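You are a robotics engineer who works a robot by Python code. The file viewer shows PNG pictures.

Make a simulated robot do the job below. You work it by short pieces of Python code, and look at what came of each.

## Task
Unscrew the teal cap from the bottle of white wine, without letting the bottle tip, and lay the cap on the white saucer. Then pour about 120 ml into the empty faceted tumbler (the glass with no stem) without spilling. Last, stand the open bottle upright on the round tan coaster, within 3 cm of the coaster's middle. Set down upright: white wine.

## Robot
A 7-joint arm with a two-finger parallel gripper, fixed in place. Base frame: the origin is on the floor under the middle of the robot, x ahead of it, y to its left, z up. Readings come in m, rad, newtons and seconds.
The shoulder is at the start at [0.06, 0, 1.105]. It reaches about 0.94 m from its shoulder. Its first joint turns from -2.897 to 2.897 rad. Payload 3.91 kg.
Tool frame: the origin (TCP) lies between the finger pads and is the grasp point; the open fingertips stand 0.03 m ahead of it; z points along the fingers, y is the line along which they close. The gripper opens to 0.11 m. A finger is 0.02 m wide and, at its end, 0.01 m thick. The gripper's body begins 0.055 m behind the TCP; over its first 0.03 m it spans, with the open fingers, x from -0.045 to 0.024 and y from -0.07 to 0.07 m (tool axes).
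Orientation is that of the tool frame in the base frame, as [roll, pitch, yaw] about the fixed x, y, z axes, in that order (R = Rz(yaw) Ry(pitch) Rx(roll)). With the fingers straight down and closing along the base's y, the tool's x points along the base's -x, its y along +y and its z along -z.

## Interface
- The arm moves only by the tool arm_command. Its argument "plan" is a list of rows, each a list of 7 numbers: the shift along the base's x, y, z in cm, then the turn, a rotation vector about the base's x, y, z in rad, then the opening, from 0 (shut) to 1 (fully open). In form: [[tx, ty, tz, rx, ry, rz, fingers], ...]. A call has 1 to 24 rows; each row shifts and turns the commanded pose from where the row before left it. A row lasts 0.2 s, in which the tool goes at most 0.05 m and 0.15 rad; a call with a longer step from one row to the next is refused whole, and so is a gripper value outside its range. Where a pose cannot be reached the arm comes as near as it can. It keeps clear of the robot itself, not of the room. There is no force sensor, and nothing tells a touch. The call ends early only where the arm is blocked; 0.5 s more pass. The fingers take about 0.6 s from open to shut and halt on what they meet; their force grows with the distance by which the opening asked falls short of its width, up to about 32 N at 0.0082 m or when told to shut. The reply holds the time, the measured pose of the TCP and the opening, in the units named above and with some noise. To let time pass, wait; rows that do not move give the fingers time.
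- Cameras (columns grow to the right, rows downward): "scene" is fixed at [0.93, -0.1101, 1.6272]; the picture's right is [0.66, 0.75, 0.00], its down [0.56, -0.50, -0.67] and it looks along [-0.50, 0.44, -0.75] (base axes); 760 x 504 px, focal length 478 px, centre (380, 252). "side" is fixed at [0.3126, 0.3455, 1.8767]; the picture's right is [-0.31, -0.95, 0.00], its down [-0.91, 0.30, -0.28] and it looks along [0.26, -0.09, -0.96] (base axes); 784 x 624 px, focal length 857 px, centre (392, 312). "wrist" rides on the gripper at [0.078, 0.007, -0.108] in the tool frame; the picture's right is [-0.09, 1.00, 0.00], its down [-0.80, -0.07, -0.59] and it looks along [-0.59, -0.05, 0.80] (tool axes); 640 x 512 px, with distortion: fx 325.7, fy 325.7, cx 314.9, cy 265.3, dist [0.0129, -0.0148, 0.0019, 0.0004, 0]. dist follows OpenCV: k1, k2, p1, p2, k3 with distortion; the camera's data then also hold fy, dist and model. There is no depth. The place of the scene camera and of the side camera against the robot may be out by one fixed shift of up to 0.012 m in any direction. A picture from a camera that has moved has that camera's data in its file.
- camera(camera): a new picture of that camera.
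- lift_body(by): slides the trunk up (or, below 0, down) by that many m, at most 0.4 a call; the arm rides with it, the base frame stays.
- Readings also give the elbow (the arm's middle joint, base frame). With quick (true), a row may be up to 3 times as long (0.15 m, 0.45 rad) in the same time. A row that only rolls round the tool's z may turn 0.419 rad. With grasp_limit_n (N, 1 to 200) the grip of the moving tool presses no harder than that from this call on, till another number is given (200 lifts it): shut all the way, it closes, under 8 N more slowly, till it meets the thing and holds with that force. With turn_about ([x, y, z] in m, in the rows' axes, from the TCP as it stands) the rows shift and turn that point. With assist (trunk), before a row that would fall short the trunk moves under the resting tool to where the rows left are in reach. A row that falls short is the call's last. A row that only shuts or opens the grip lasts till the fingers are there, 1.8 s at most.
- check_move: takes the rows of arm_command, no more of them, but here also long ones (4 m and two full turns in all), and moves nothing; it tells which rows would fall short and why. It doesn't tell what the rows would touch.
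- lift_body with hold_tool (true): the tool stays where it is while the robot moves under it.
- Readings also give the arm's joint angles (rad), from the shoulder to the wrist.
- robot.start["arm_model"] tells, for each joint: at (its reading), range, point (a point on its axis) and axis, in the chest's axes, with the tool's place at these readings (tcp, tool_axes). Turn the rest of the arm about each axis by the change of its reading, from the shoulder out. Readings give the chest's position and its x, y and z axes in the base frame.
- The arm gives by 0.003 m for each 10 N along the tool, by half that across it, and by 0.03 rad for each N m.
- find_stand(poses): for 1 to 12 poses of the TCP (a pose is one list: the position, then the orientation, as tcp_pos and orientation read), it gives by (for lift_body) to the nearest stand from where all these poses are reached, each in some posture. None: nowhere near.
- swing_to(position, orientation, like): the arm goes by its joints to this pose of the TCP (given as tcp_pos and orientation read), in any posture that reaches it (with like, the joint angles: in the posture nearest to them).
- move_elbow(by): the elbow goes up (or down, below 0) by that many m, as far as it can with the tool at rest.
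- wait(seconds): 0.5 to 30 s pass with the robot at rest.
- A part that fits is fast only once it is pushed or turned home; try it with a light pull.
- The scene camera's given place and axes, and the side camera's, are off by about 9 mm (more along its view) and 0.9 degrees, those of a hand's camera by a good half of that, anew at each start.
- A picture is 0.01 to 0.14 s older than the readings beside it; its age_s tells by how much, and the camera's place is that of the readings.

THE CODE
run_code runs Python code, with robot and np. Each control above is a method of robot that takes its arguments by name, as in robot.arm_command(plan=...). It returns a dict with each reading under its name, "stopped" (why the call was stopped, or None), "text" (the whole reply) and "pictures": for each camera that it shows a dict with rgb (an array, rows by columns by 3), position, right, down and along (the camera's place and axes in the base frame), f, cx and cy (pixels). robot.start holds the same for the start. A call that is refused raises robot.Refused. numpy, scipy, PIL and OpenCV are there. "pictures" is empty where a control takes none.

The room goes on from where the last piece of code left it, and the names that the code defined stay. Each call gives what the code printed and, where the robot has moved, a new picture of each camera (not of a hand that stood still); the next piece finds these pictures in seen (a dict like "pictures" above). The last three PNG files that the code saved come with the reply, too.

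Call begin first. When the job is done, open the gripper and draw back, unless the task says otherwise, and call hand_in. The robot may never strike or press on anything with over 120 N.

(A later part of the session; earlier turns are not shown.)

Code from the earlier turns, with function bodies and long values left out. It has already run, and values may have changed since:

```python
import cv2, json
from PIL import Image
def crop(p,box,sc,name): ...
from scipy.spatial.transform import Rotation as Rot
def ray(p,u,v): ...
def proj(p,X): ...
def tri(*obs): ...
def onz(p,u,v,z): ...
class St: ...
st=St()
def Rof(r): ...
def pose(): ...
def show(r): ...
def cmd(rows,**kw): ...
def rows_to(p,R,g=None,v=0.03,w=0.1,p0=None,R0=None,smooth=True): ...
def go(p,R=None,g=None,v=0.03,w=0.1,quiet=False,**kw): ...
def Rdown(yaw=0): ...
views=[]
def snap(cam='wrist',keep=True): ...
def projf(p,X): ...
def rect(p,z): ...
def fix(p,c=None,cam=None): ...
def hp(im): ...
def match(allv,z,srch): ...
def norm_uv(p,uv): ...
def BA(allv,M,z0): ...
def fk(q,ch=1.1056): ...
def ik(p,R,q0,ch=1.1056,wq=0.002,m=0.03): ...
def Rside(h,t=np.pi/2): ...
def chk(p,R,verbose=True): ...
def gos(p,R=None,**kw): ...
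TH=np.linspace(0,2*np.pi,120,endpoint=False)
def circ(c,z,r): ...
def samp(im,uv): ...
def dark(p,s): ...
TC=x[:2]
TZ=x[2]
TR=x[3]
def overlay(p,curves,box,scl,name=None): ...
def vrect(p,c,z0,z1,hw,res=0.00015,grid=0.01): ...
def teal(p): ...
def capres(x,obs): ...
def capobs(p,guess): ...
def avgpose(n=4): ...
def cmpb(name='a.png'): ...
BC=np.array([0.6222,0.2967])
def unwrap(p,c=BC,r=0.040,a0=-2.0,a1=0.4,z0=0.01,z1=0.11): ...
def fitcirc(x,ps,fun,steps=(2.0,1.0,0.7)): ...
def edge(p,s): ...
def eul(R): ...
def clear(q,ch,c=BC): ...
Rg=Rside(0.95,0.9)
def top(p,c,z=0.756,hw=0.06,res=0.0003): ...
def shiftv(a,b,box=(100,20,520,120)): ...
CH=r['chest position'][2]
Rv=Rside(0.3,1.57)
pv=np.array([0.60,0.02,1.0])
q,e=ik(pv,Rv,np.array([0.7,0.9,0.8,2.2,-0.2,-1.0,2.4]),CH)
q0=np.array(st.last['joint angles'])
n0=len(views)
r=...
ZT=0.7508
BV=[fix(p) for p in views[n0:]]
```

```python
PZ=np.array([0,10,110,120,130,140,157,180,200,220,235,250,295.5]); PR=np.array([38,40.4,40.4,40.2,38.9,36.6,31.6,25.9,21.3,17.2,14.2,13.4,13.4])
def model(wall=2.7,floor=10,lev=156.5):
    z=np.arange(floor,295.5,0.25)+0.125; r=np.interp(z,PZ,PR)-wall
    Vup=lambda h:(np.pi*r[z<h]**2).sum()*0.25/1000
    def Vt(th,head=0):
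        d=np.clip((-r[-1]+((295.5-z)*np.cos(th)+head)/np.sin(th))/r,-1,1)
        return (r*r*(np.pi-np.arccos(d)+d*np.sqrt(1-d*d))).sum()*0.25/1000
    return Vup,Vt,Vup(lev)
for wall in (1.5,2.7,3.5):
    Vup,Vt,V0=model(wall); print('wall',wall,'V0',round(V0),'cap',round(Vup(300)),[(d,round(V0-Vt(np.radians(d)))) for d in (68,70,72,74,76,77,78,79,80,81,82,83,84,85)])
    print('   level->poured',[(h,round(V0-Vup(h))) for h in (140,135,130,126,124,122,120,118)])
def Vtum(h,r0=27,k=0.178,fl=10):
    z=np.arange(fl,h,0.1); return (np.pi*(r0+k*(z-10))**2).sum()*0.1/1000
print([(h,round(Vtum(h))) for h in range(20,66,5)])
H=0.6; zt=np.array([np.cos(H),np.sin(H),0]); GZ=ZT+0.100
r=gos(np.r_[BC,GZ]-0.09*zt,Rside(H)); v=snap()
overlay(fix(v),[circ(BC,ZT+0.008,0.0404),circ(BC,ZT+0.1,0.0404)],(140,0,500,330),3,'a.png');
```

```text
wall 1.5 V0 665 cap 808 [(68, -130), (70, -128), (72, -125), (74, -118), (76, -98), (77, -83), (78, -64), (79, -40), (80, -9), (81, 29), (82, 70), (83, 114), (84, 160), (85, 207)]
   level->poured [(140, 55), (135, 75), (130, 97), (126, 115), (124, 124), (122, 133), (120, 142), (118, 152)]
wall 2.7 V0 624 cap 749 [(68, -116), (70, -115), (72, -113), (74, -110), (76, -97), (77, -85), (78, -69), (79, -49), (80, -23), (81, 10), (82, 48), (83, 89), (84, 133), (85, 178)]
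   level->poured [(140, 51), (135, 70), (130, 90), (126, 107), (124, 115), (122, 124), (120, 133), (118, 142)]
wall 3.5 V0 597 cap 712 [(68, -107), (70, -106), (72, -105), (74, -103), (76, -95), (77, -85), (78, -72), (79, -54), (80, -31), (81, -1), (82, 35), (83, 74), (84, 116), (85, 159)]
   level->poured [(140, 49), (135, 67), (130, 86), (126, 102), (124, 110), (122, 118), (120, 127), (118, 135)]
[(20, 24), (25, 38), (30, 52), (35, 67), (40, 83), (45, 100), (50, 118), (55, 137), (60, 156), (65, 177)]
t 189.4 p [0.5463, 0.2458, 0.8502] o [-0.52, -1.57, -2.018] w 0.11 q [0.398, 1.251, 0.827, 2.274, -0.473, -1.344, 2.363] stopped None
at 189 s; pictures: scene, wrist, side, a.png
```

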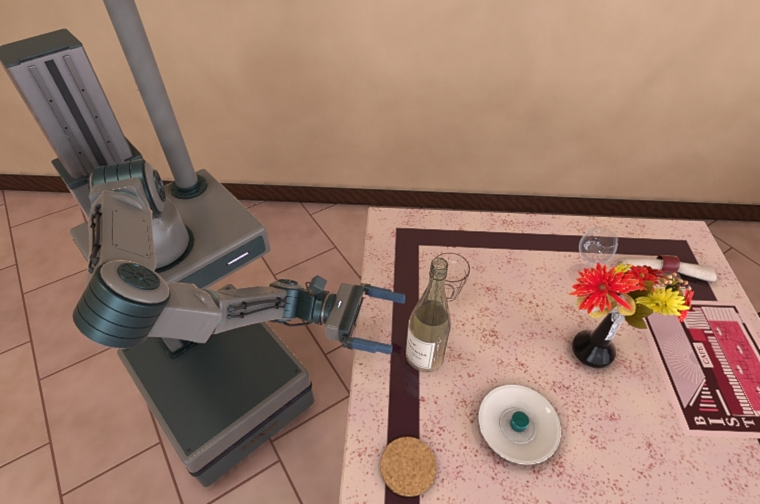

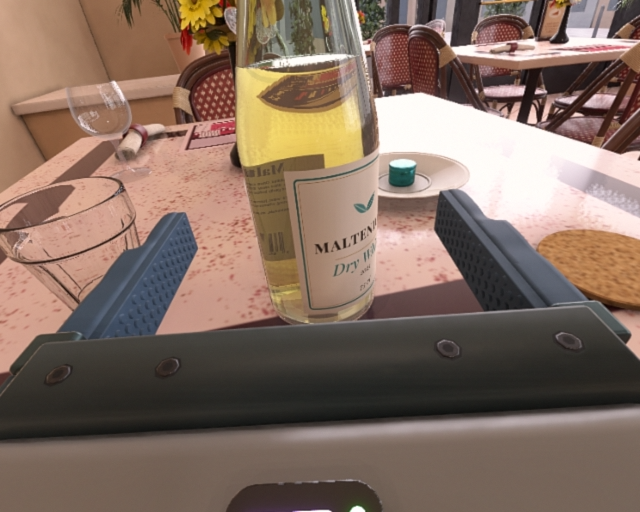

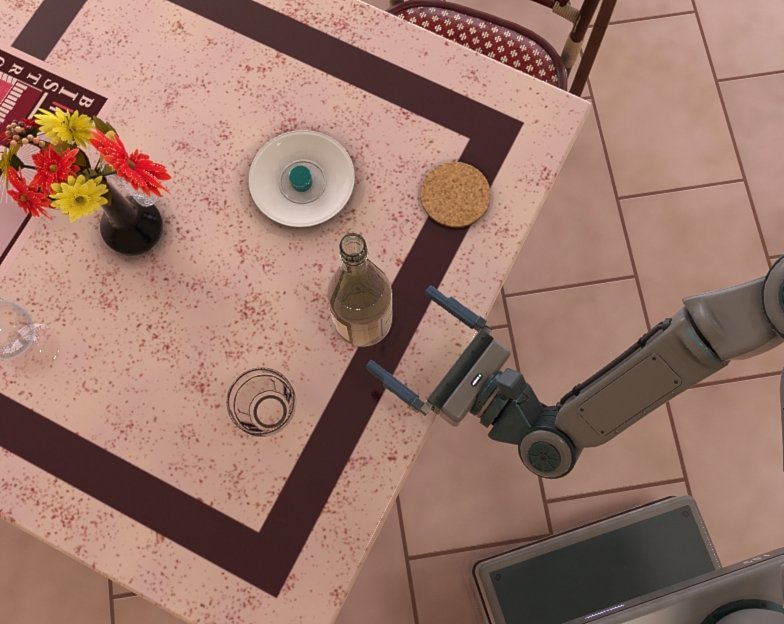

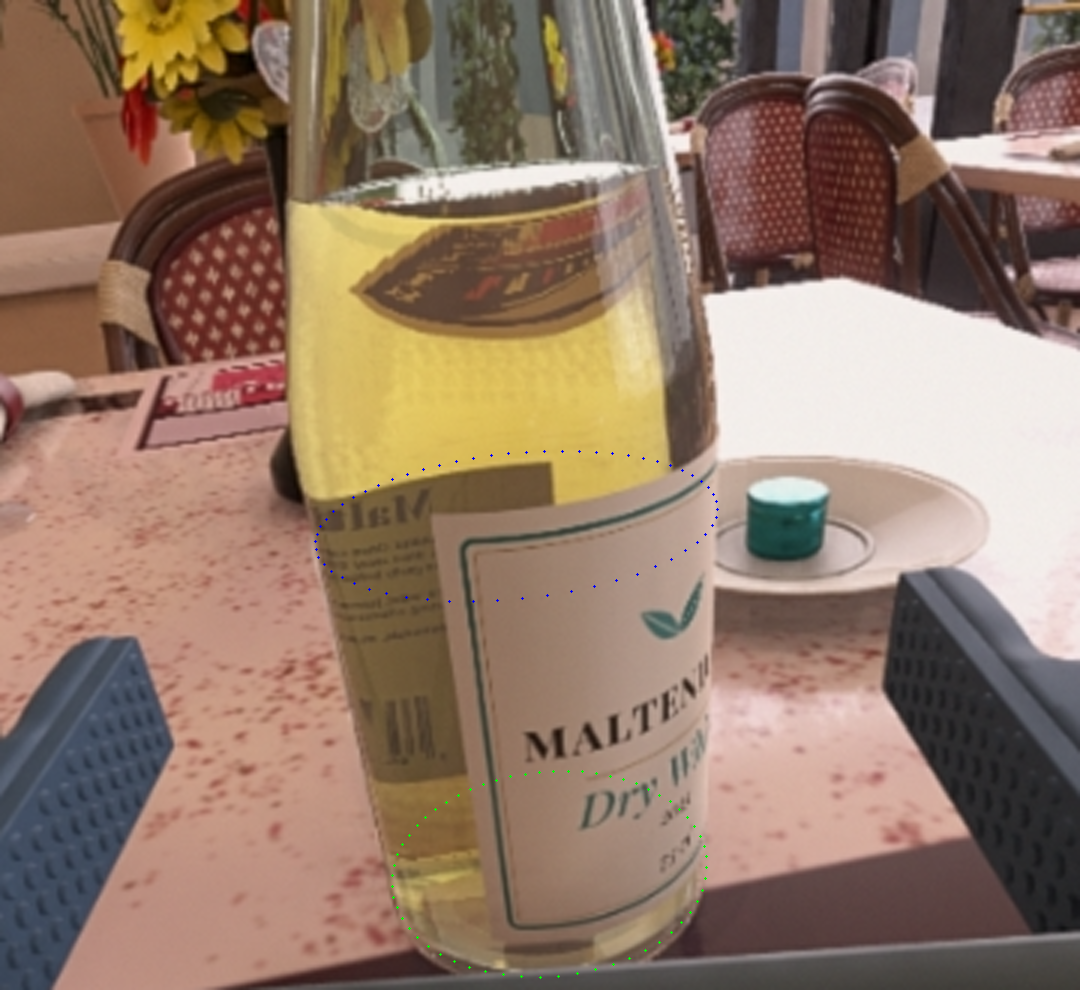

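```python
r=gos(np.r_[BC,GZ],Rside(H),v=0.015); a=snap('wrist',False)
print((Rside(H)*pose()[1].inv()).as_rotvec())
r=cmd([[0]*6+[g] for g in (0.9,0.82,0.78,0.75,0.73,0.71,0.68,0.6,0,0)]); st.g=0; show(r); wg=snap('wrist',False)
Image.fromarray(np.vstack([a['rgb'][:340],wg['rgb'][:340]])).save('a.png')
```

```text
t 191.7 p [0.6241, 0.2963, 0.8508] o [-0.31, -1.569, -2.232] w 0.11 q [0.288, 1.288, 0.867, 1.993, -0.412, -1.166, 2.407] stopped None
[-0.0014  0.0011  0.0004]
t 194.5 p [0.6238, 0.2967, 0.8511] o [1.859, -1.568, 1.881] w 0.0774 q [0.286, 1.288, 0.867, 1.997, -0.407, -1.169, 2.402] stopped None
at 195 s; pictures: scene, wrist, side, a.png
```

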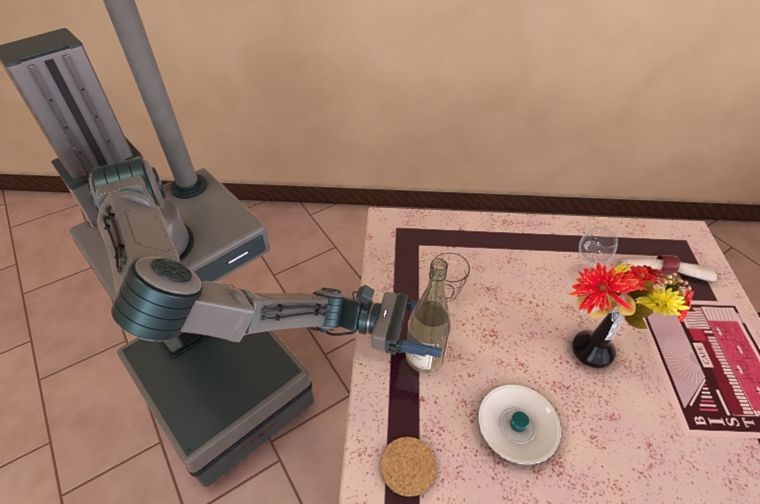

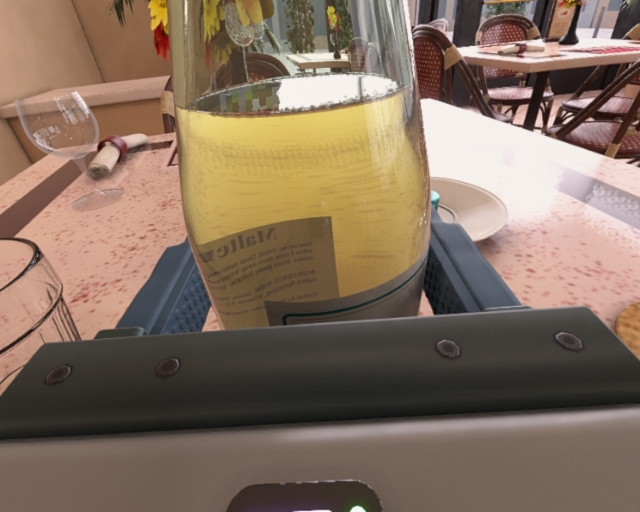

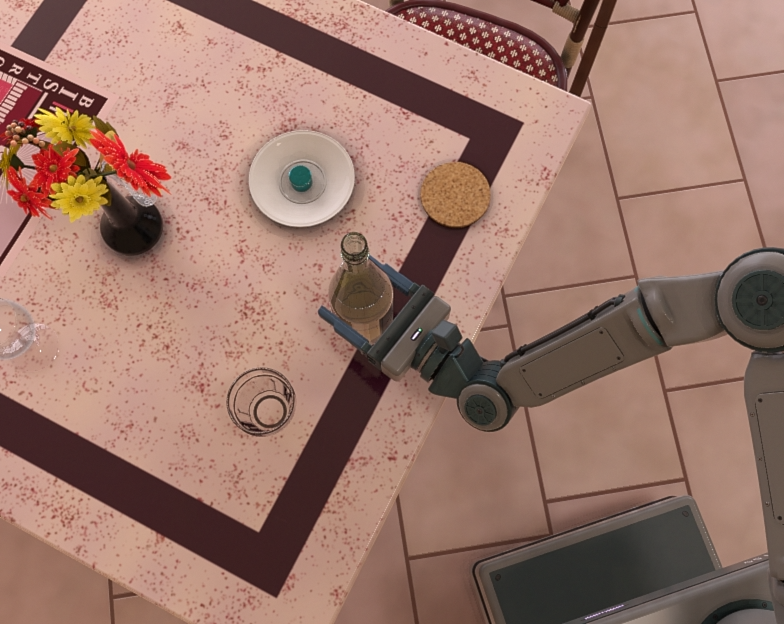

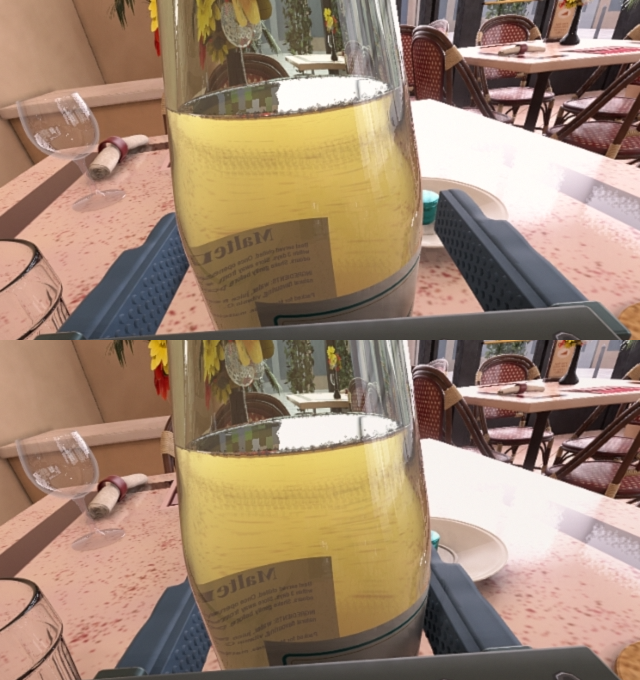

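```python
pgrasp,Rgrasp=pose()
r=cmd([[0,0,z,0,0,0,0] for z in (0.2,0.3,0.5,0.7,0.8,0.8,0.7,0.5,0.3,0.2)]); show(r); r=robot.wait(seconds=1.5); st.last=r; show(r)
print((pose()[1]*Rside(H).inv()).as_rotvec())
wl=snap('wrist',False)
Image.fromarray(np.vstack([overlay(p,[],(150,40,460,340),2) for p in (wg,wl)])).save('a.png')
u=np.array([-np.sin(H),np.cos(H),0]); LIP=np.array([0.1955,-0.011,-0.001]); LT=np.r_[TC,0]-0.016*u
def ppose(deg,zl=0.866):
    th=np.radians(deg); R=Rside(H)*Rot.from_euler('z',-th)
    if deg>=70:
        p=LT+[0,0,zl]-R.apply(LIP); p[2]=max(p[2],0.842+max(0,79-deg)*0.0012)
    else:
        p=ppose(70,zl)[0]; p[2]=p[2]+(0.90-p[2])*(1-deg/70)**0.8
    return p,R
for d in (0,20,40,60,70,75,78,80,82,85):
    p,R=ppose(d); print(d,p,'lip',p+R.apply(LIP),'bottom',(p+R.apply([-0.1,-0.0405,0]))[2].round(4),'grip',(p+R.apply([-0.024,-0.07,-0.07]))[2].round(4))
def prow(degs,p0,R0,zl=0.866):
    rows=[]
    for d in degs:
        p,R=ppose(d,zl); rows.append([float(x) for x in np.r_[(p-p0)*100,(R*R0.inv()).as_rotvec(),0]]); p0,R0=p,R
    return rows
print(robot.check_move(plan=prow([0,10,20,30,40,50,60,70,75,80,85,88],*pose()))['text'])
```

```text
t 197.6 p [0.6236, 0.2968, 0.9012] o [2.542, -1.569, 1.194] w 0.0774 q [0.314, 1.168, 0.93, 2.051, -0.314, -1.127, 2.403] stopped None
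t 199.1 p [0.6238, 0.2967, 0.901] o [2.471, -1.568, 1.269] w 0.0774 q [0.314, 1.168, 0.93, 2.051, -0.314, -1.127, 2.403] stopped None
[-0.0027  0.0008 -0.0016]
0 [0.6522 0.2847 0.9   ] lip [0.6452 0.2932 1.0955] bottom 0.8 grip 0.876
20 [0.6522 0.2847 0.8889] lip [0.6078 0.3478 1.0688] bottom 0.781 grip 0.8424
40 [0.6522 0.2847 0.8768] lip [0.5757 0.3948 1.0195] bottom 0.7741 grip 0.8134
60 [0.6522 0.2847 0.8628] lip [0.5527 0.4284 0.951 ] bottom 0.7777 grip 0.7901
70 [0.6522 0.2847 0.8528] lip [0.5456 0.4388 0.9093] bottom 0.7805 grip 0.7788
75 [0.6546 0.2812 0.8468] lip [0.5456 0.4388 0.8868] bottom 0.7818 grip 0.773
78 [0.6557 0.2797 0.8432] lip [0.5456 0.4388 0.8731] bottom 0.7828 grip 0.7697
80 [0.6562 0.2789 0.8429] lip [0.5456 0.4388 0.866 ] bottom 0.7856 grip 0.7698
82 [0.6566 0.2783 0.8497] lip [0.5456 0.4388 0.866 ] bottom 0.7957 grip 0.777
85 [0.6569 0.2779 0.8599] lip [0.5456 0.4388 0.866 ] bottom 0.8109 grip 0.7881
every row is in reach
at 199 s; pictures: scene, wrist, side, a.png
```

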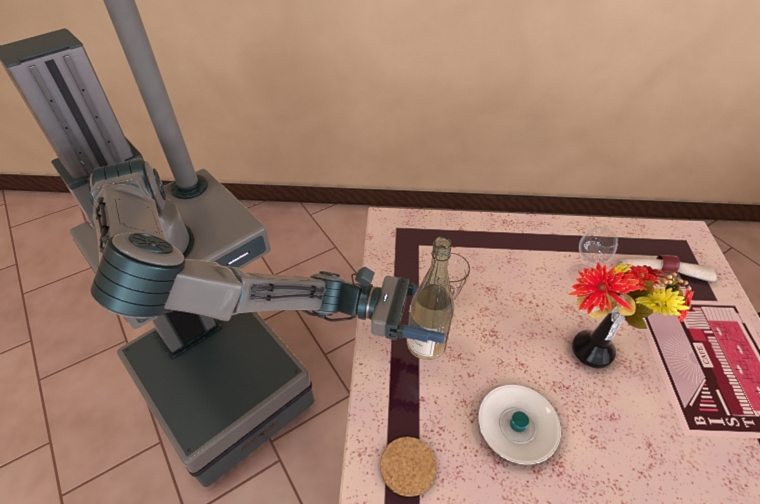

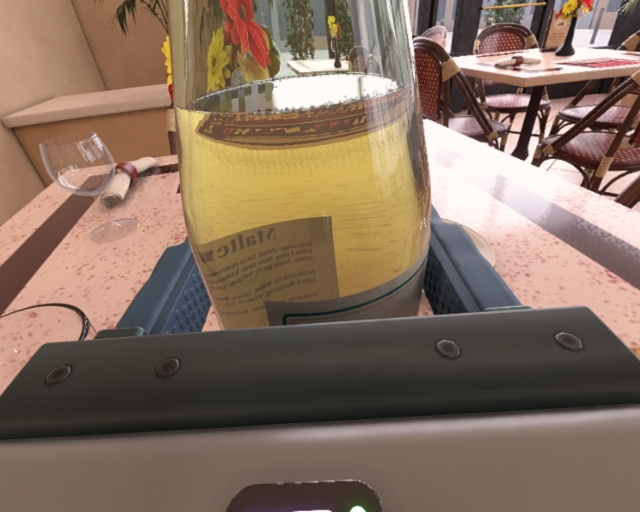

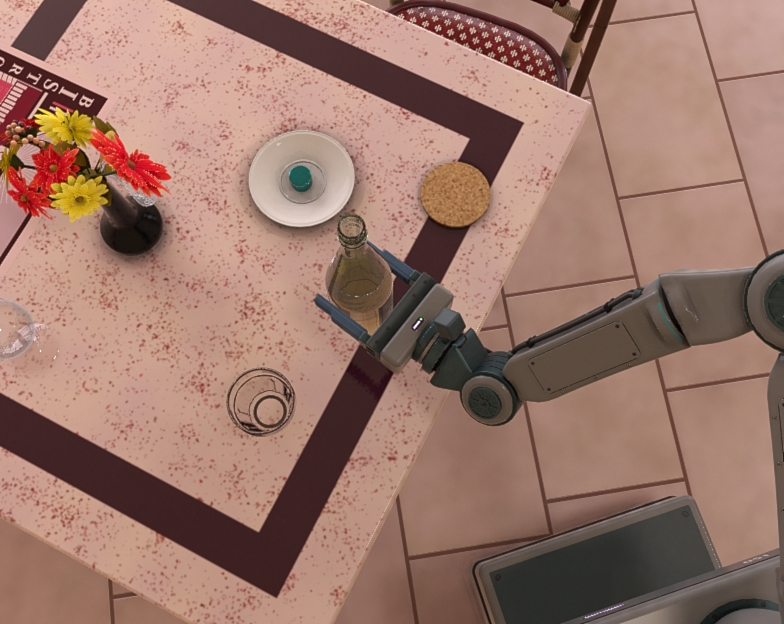

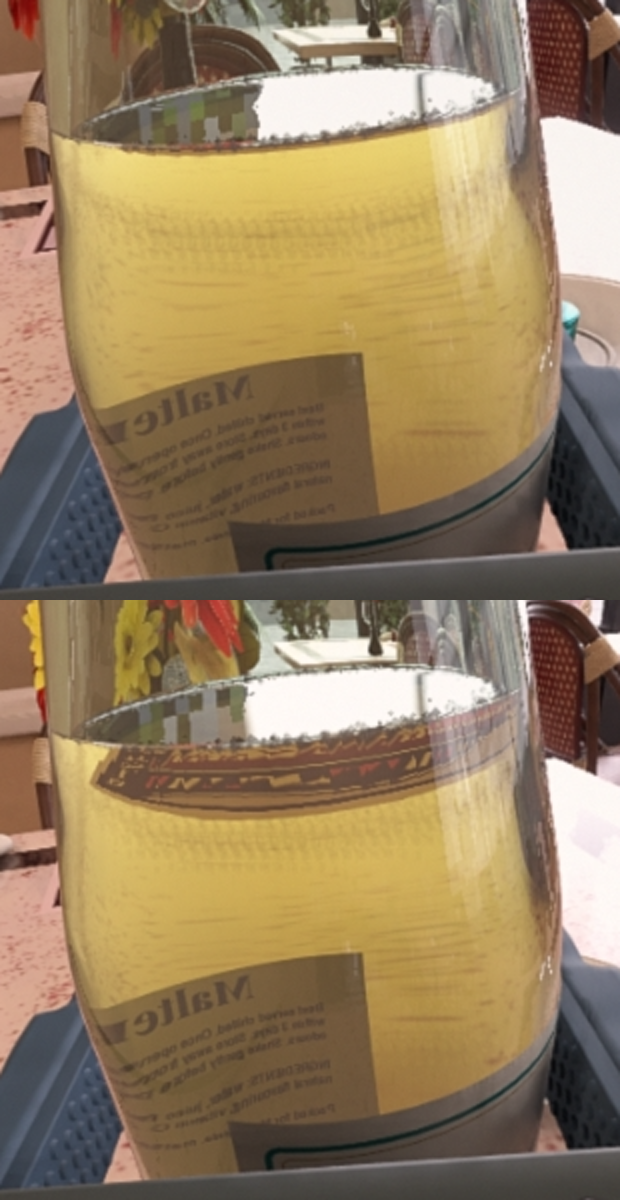

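```python
r=gos(*ppose(0),v=0.01)
st.deg=0; st.zl=0.866
def tilt(degs,zl=None,quiet=False):
    zl=st.zl if zl is None else zl
    rows=prow(degs,*ppose(st.deg,st.zl),zl); 
    for i in range(0,len(rows),24): r=cmd(rows[i:i+24])
    st.deg=degs[-1]; st.zl=zl
    p,R=pose(); ax=R.apply([1,0,0])
    if not quiet: print('t',r['clock'],'cmd',st.deg,'tilt %.2f'%np.degrees(np.arccos(ax[2])),'lip',p+R.apply(LIP),'w',r['width'])
    return r
def ease(a,b,n): return list(a+(b-a)*(1-np.cos(np.pi*np.arange(1,n+1)/n))/2)
r=tilt(ease(0,50,24)); r=tilt(ease(50,70,14)); show(r); r=robot.wait(seconds=1); st.last=r
def bottle_curves():
    p,R=pose(); cs=[]
    for x,rr in((0.1955,0.014),(0.135,0.0142),(0.057,0.0316),(-0.095,0.0404)):
        cs.append(p+R.apply(np.stack([np.full(24,x),rr*np.cos(TH[::5]),-0.001+rr*np.sin(TH[::5])],1)))
    return cs
def look(name='a.png'):
    a=fix(snap('side',False));b=fix(snap('scene',False)); cs=bottle_curves()+[circ(TC,TZ,TR)[::4]]
    Image.fromarray(np.hstack([overlay(a,cs,(215,310,335,445),6),overlay(b,cs,(415,235,505,325),9)])).save(name); return a,b
look();
```

```text
t 200.8 p [0.652, 0.2843, 0.899] o [2.508, -1.569, 1.228] w 0.0774 q [0.34, 1.183, 0.925, 1.976, -0.361, -1.047, 2.436] stopped None
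t 206.0 cmd 50.0 tilt 50.01 lip [0.5623 0.412  0.9871] w 0.0774
t 209.2 cmd 70.0 tilt 69.95 lip [0.545  0.4374 0.9098] w 0.0774
t 209.2 p [0.652, 0.2835, 0.8531] o [1.567, -0.35, 2.173] w 0.0774 q [0.024, 1.073, 0.487, 1.927, -0.365, -1.239, 1.595] stopped None
at 210 s; pictures: scene, wrist, side, a.png
```

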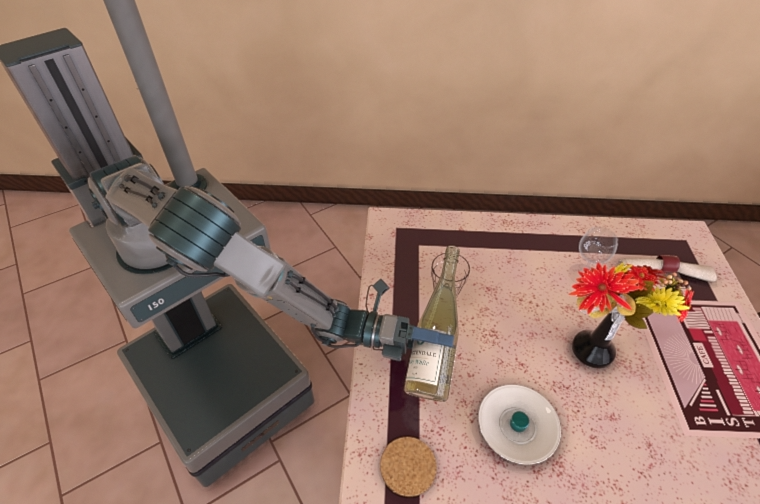

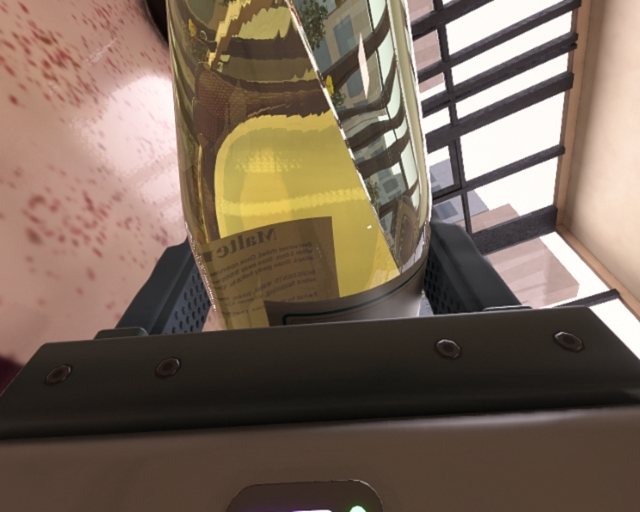

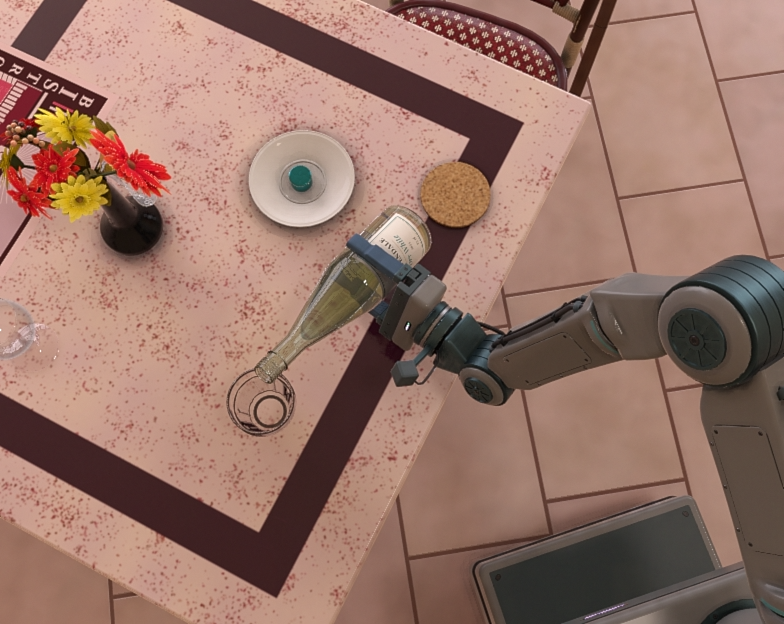

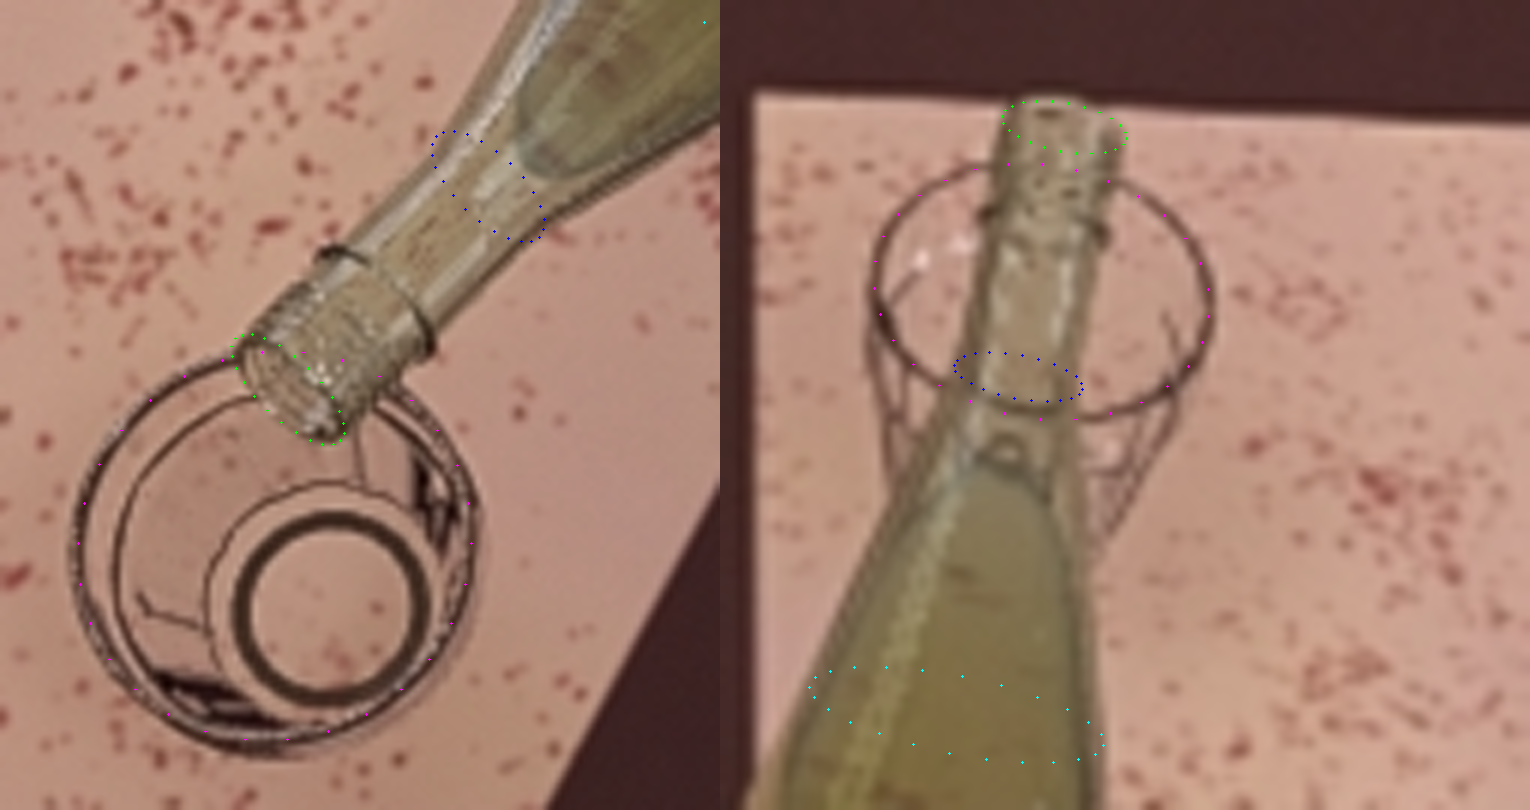

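```python
r=cmd([list(u*0.25)+[0,0,0,0]]*2); LT=LT+0.004*u
r=tilt(ease(70,78,10)); r=robot.wait(seconds=1); st.last=r; e0=look(); w78=snap('wrist',False)
```

```text
t 213.4 cmd 78.0 tilt 77.85 lip [0.5417 0.4412 0.874 ] w 0.0774
at 214 s; pictures: scene, wrist, side, a.png
```

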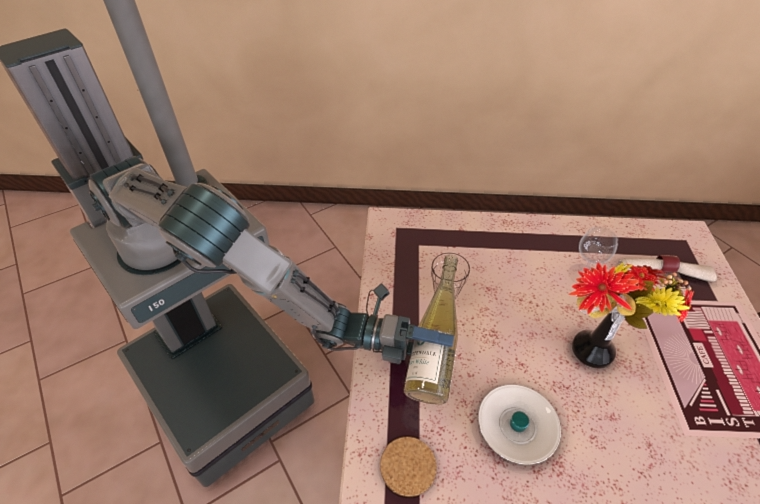

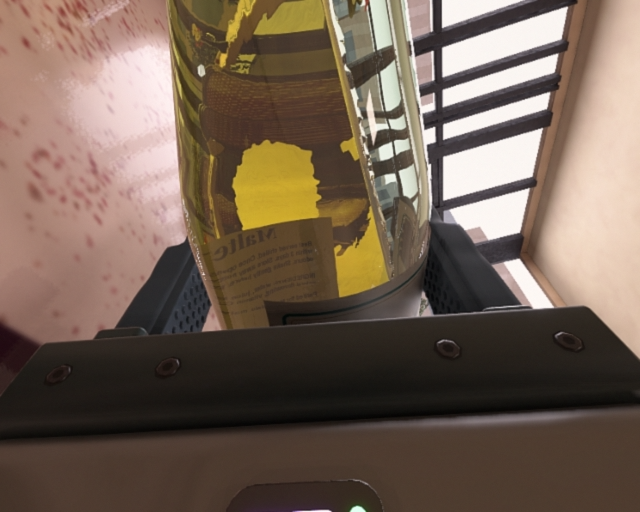

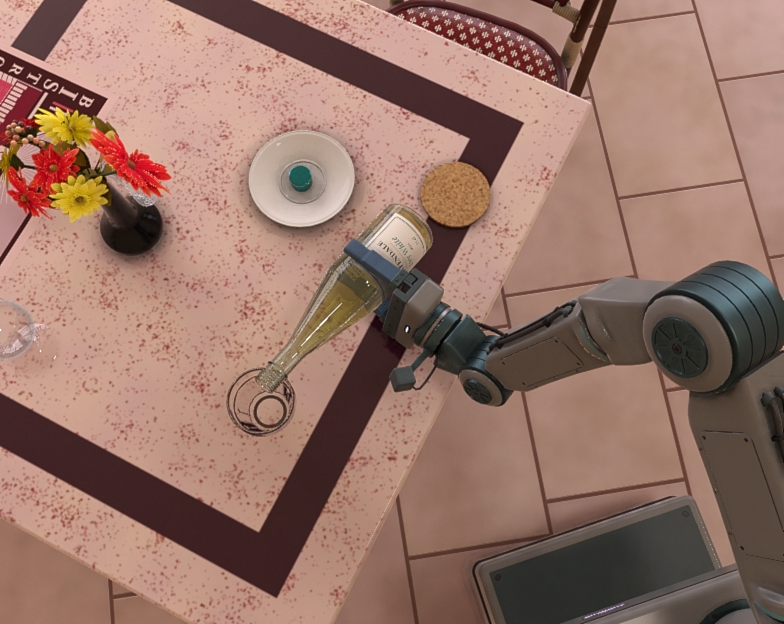

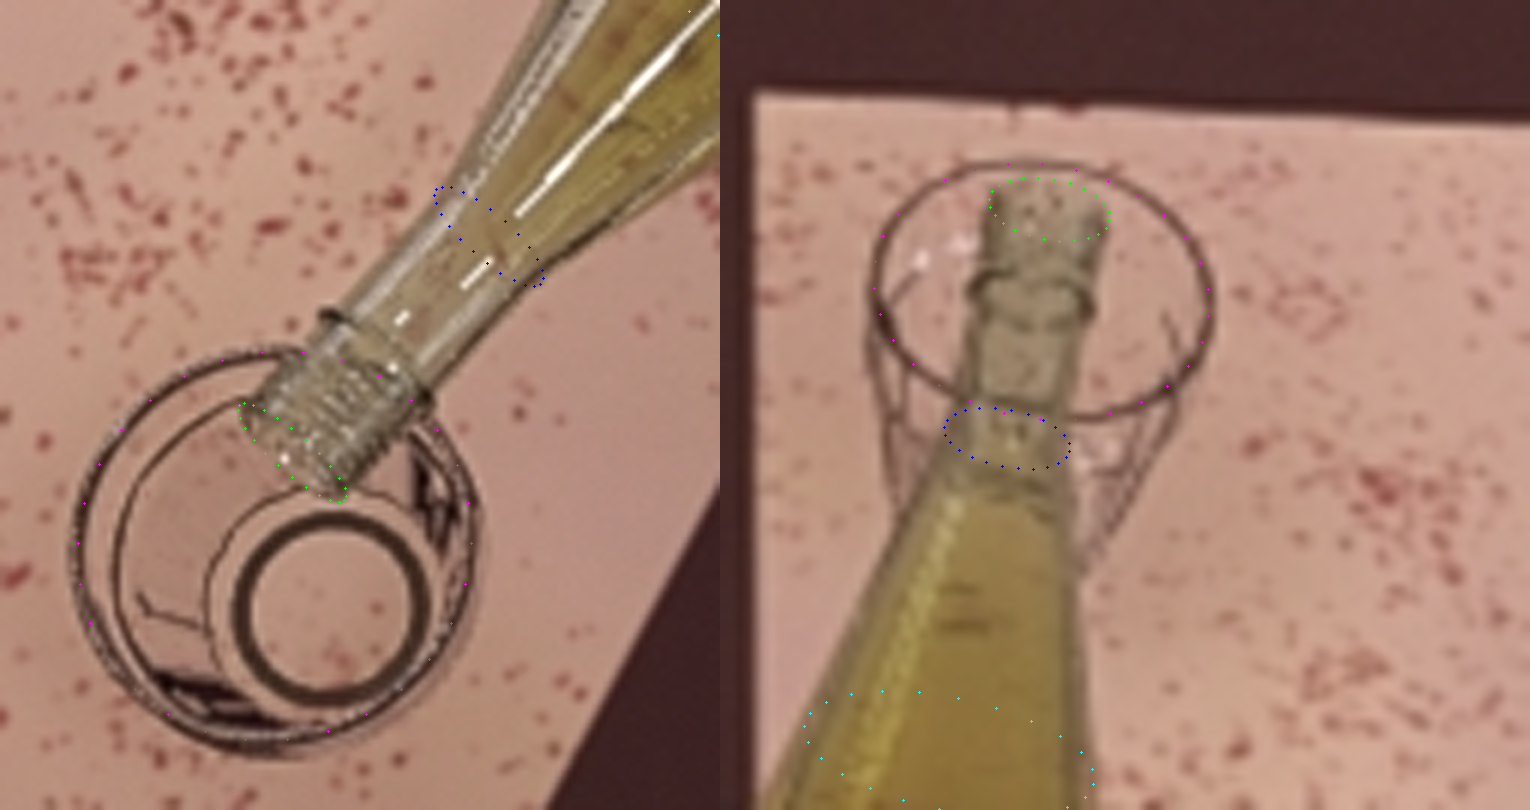

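```python
def pour(deg,nsnap,dt=0.5,back=77):
    fr=[]
    r=tilt(ease(st.deg,deg,8),zl=0.866)
    for k in range(nsnap):
        a=snap('side',False); w=snap('wrist',False); fr.append((a,w))
        if dt: r=robot.wait(seconds=dt); st.last=r
    print('hold ended',r['clock'])
    r=tilt(ease(deg,back,5))
    return fr
def strip(fr,name):
    ims=[overlay(a,[],(220,345,310,445),4) for a,w in fr]
    while len(ims)%3: ims.append(ims[-1]*0)
    Image.fromarray(np.vstack([np.hstack(ims[i:i+3]) for i in range(0,len(ims),3)])).save(name)
fr=pour(83,6); strip(fr,'b.png'); r=robot.wait(seconds=1); st.last=r; e1=look()
```

```text
t 216.4 cmd 83.0 tilt 82.84 lip [0.5413 0.442  0.8667] w 0.0774
hold ended 220.6
t 222.1 cmd 77.0 tilt 77.05 lip [0.5423 0.4415 0.8776] w 0.0774
at 224 s; pictures: scene, wrist, side, b.png, a.png
```

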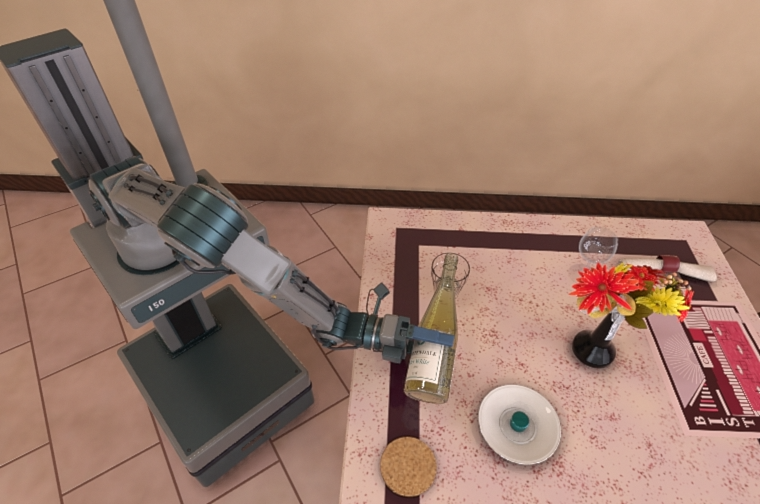

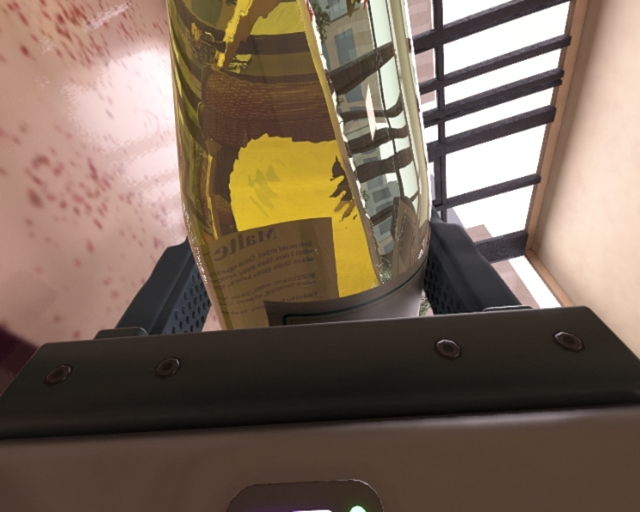

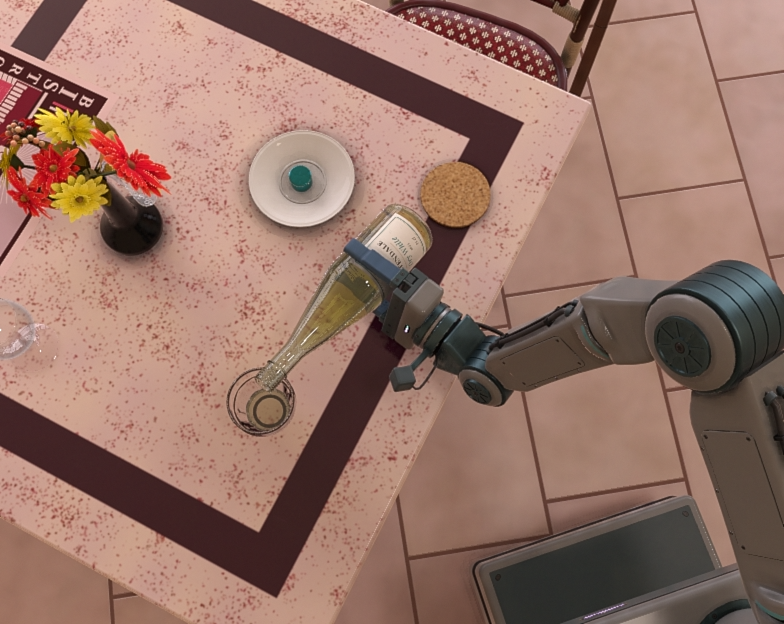

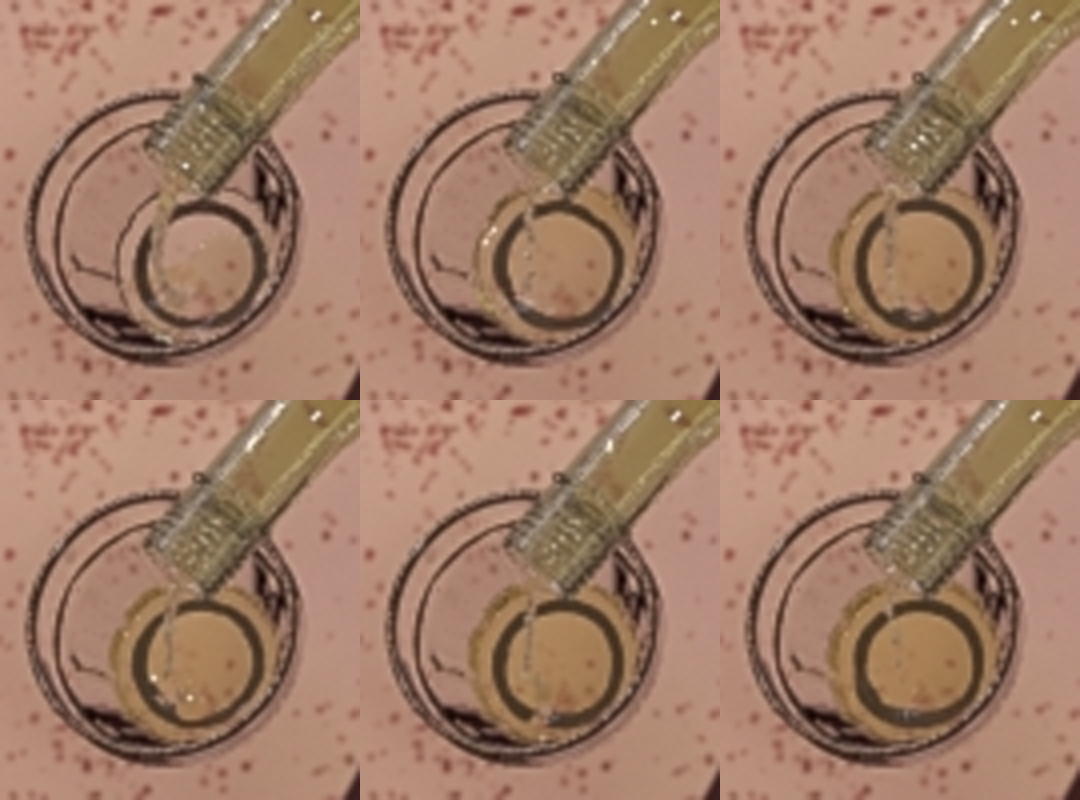

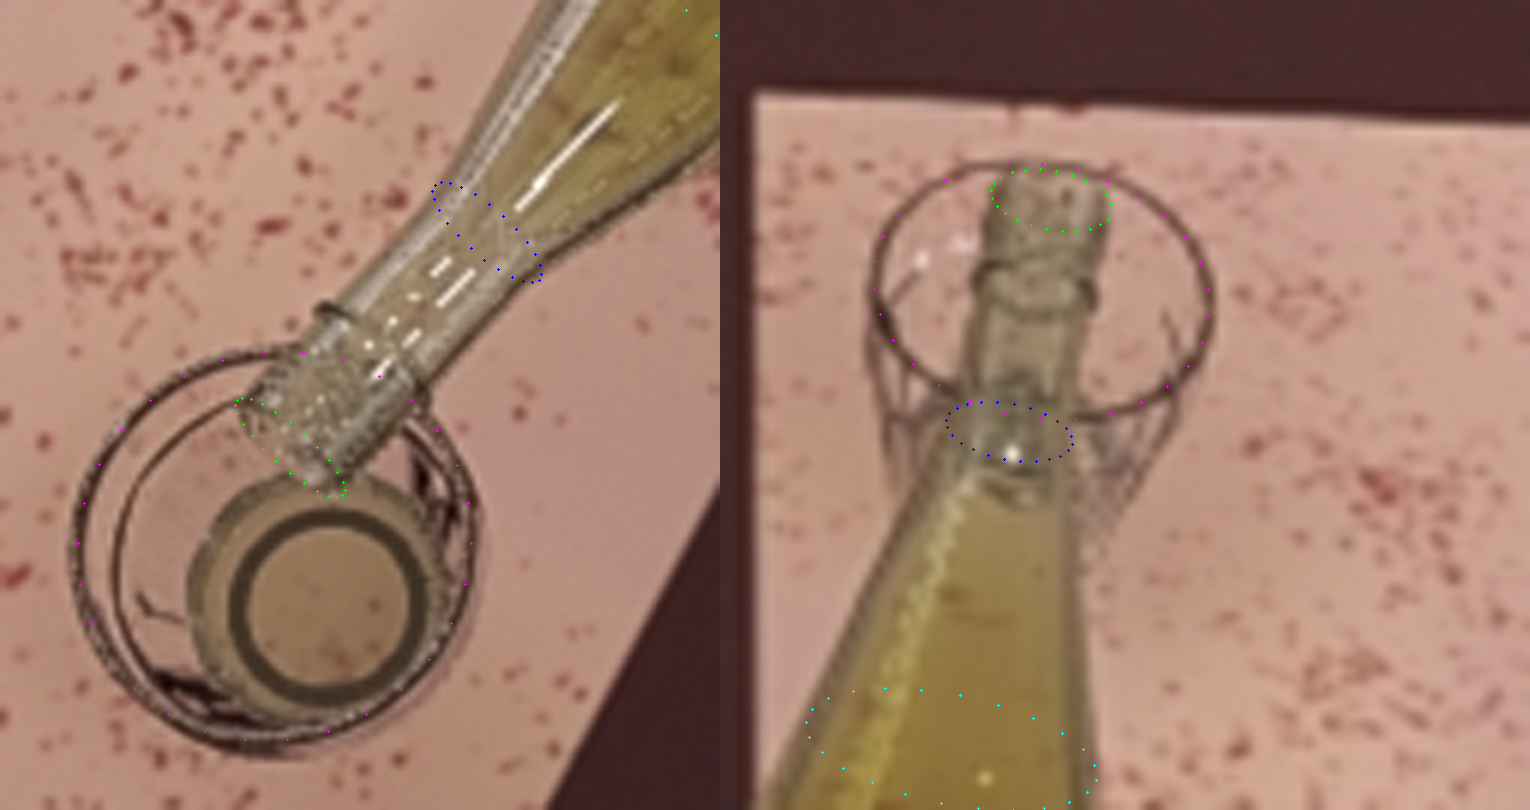

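```python
fr=pour(84.5,6); strip(fr,'b.png'); r=robot.wait(seconds=1); st.last=r; e2=look()
r=tilt(ease(77,0,24)); r=robot.wait(seconds=3); st.last=r; w2=snap('wrist',False)
def levimg(w,z0=0.10,z1=0.165):
    # unwrap the near wall of the held bottle in tool axes
    p=fix(w); p0,R=w['tcp'],w['R']
    a,z=np.meshgrid(np.arange(-1.1,1.1,0.005),np.arange(z1,z0,-0.0001)); rr=(np.interp(z*1000,PZ,PR)-1.5)/1000
    X=np.stack([z-0.100,rr*np.sin(a),-0.001-rr*np.cos(a)],-1).reshape(-1,3)
    q=dict(p); pw=fix(wl); q['position']=wl['R'].inv().apply(pw['position']-wl['tcp'])
    for k in('right','down','along'): q[k]=wl['R'].inv().apply(pw[k])
    uv=projf(q,X).reshape(*a.shape,2).astype(np.float32); im=cv2.remap(w['rgb'],uv[...,0],uv[...,1],cv2.INTER_CUBIC)
    for zz in np.arange(z0,z1,0.005):
        y=int(round((z1-zz)/0.0001)); cv2.putText(im,'%d'%round(zz*1000),(2,y+4),0,0.4,(0,0,255),1)
        for x in range(40,440,45): cv2.circle(im,(x,y),1,(0,0,255),-1)
    return im
Image.fromarray(np.hstack([levimg(wl),levimg(w2)])).save('c.png')
```

```text
t 225.9 cmd 84.5 tilt 84.39 lip [0.5421 0.4428 0.8665] w 0.0774
hold ended 230.1
t 231.5 cmd 77.0 tilt 77.11 lip [0.5416 0.4414 0.8771] w 0.0773
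t 238.5 cmd 0.0 tilt 0.16 lip [0.6424 0.297  1.0946] w 0.0773
at 242 s; pictures: scene, wrist, side, b.png, a.png, c.png
```

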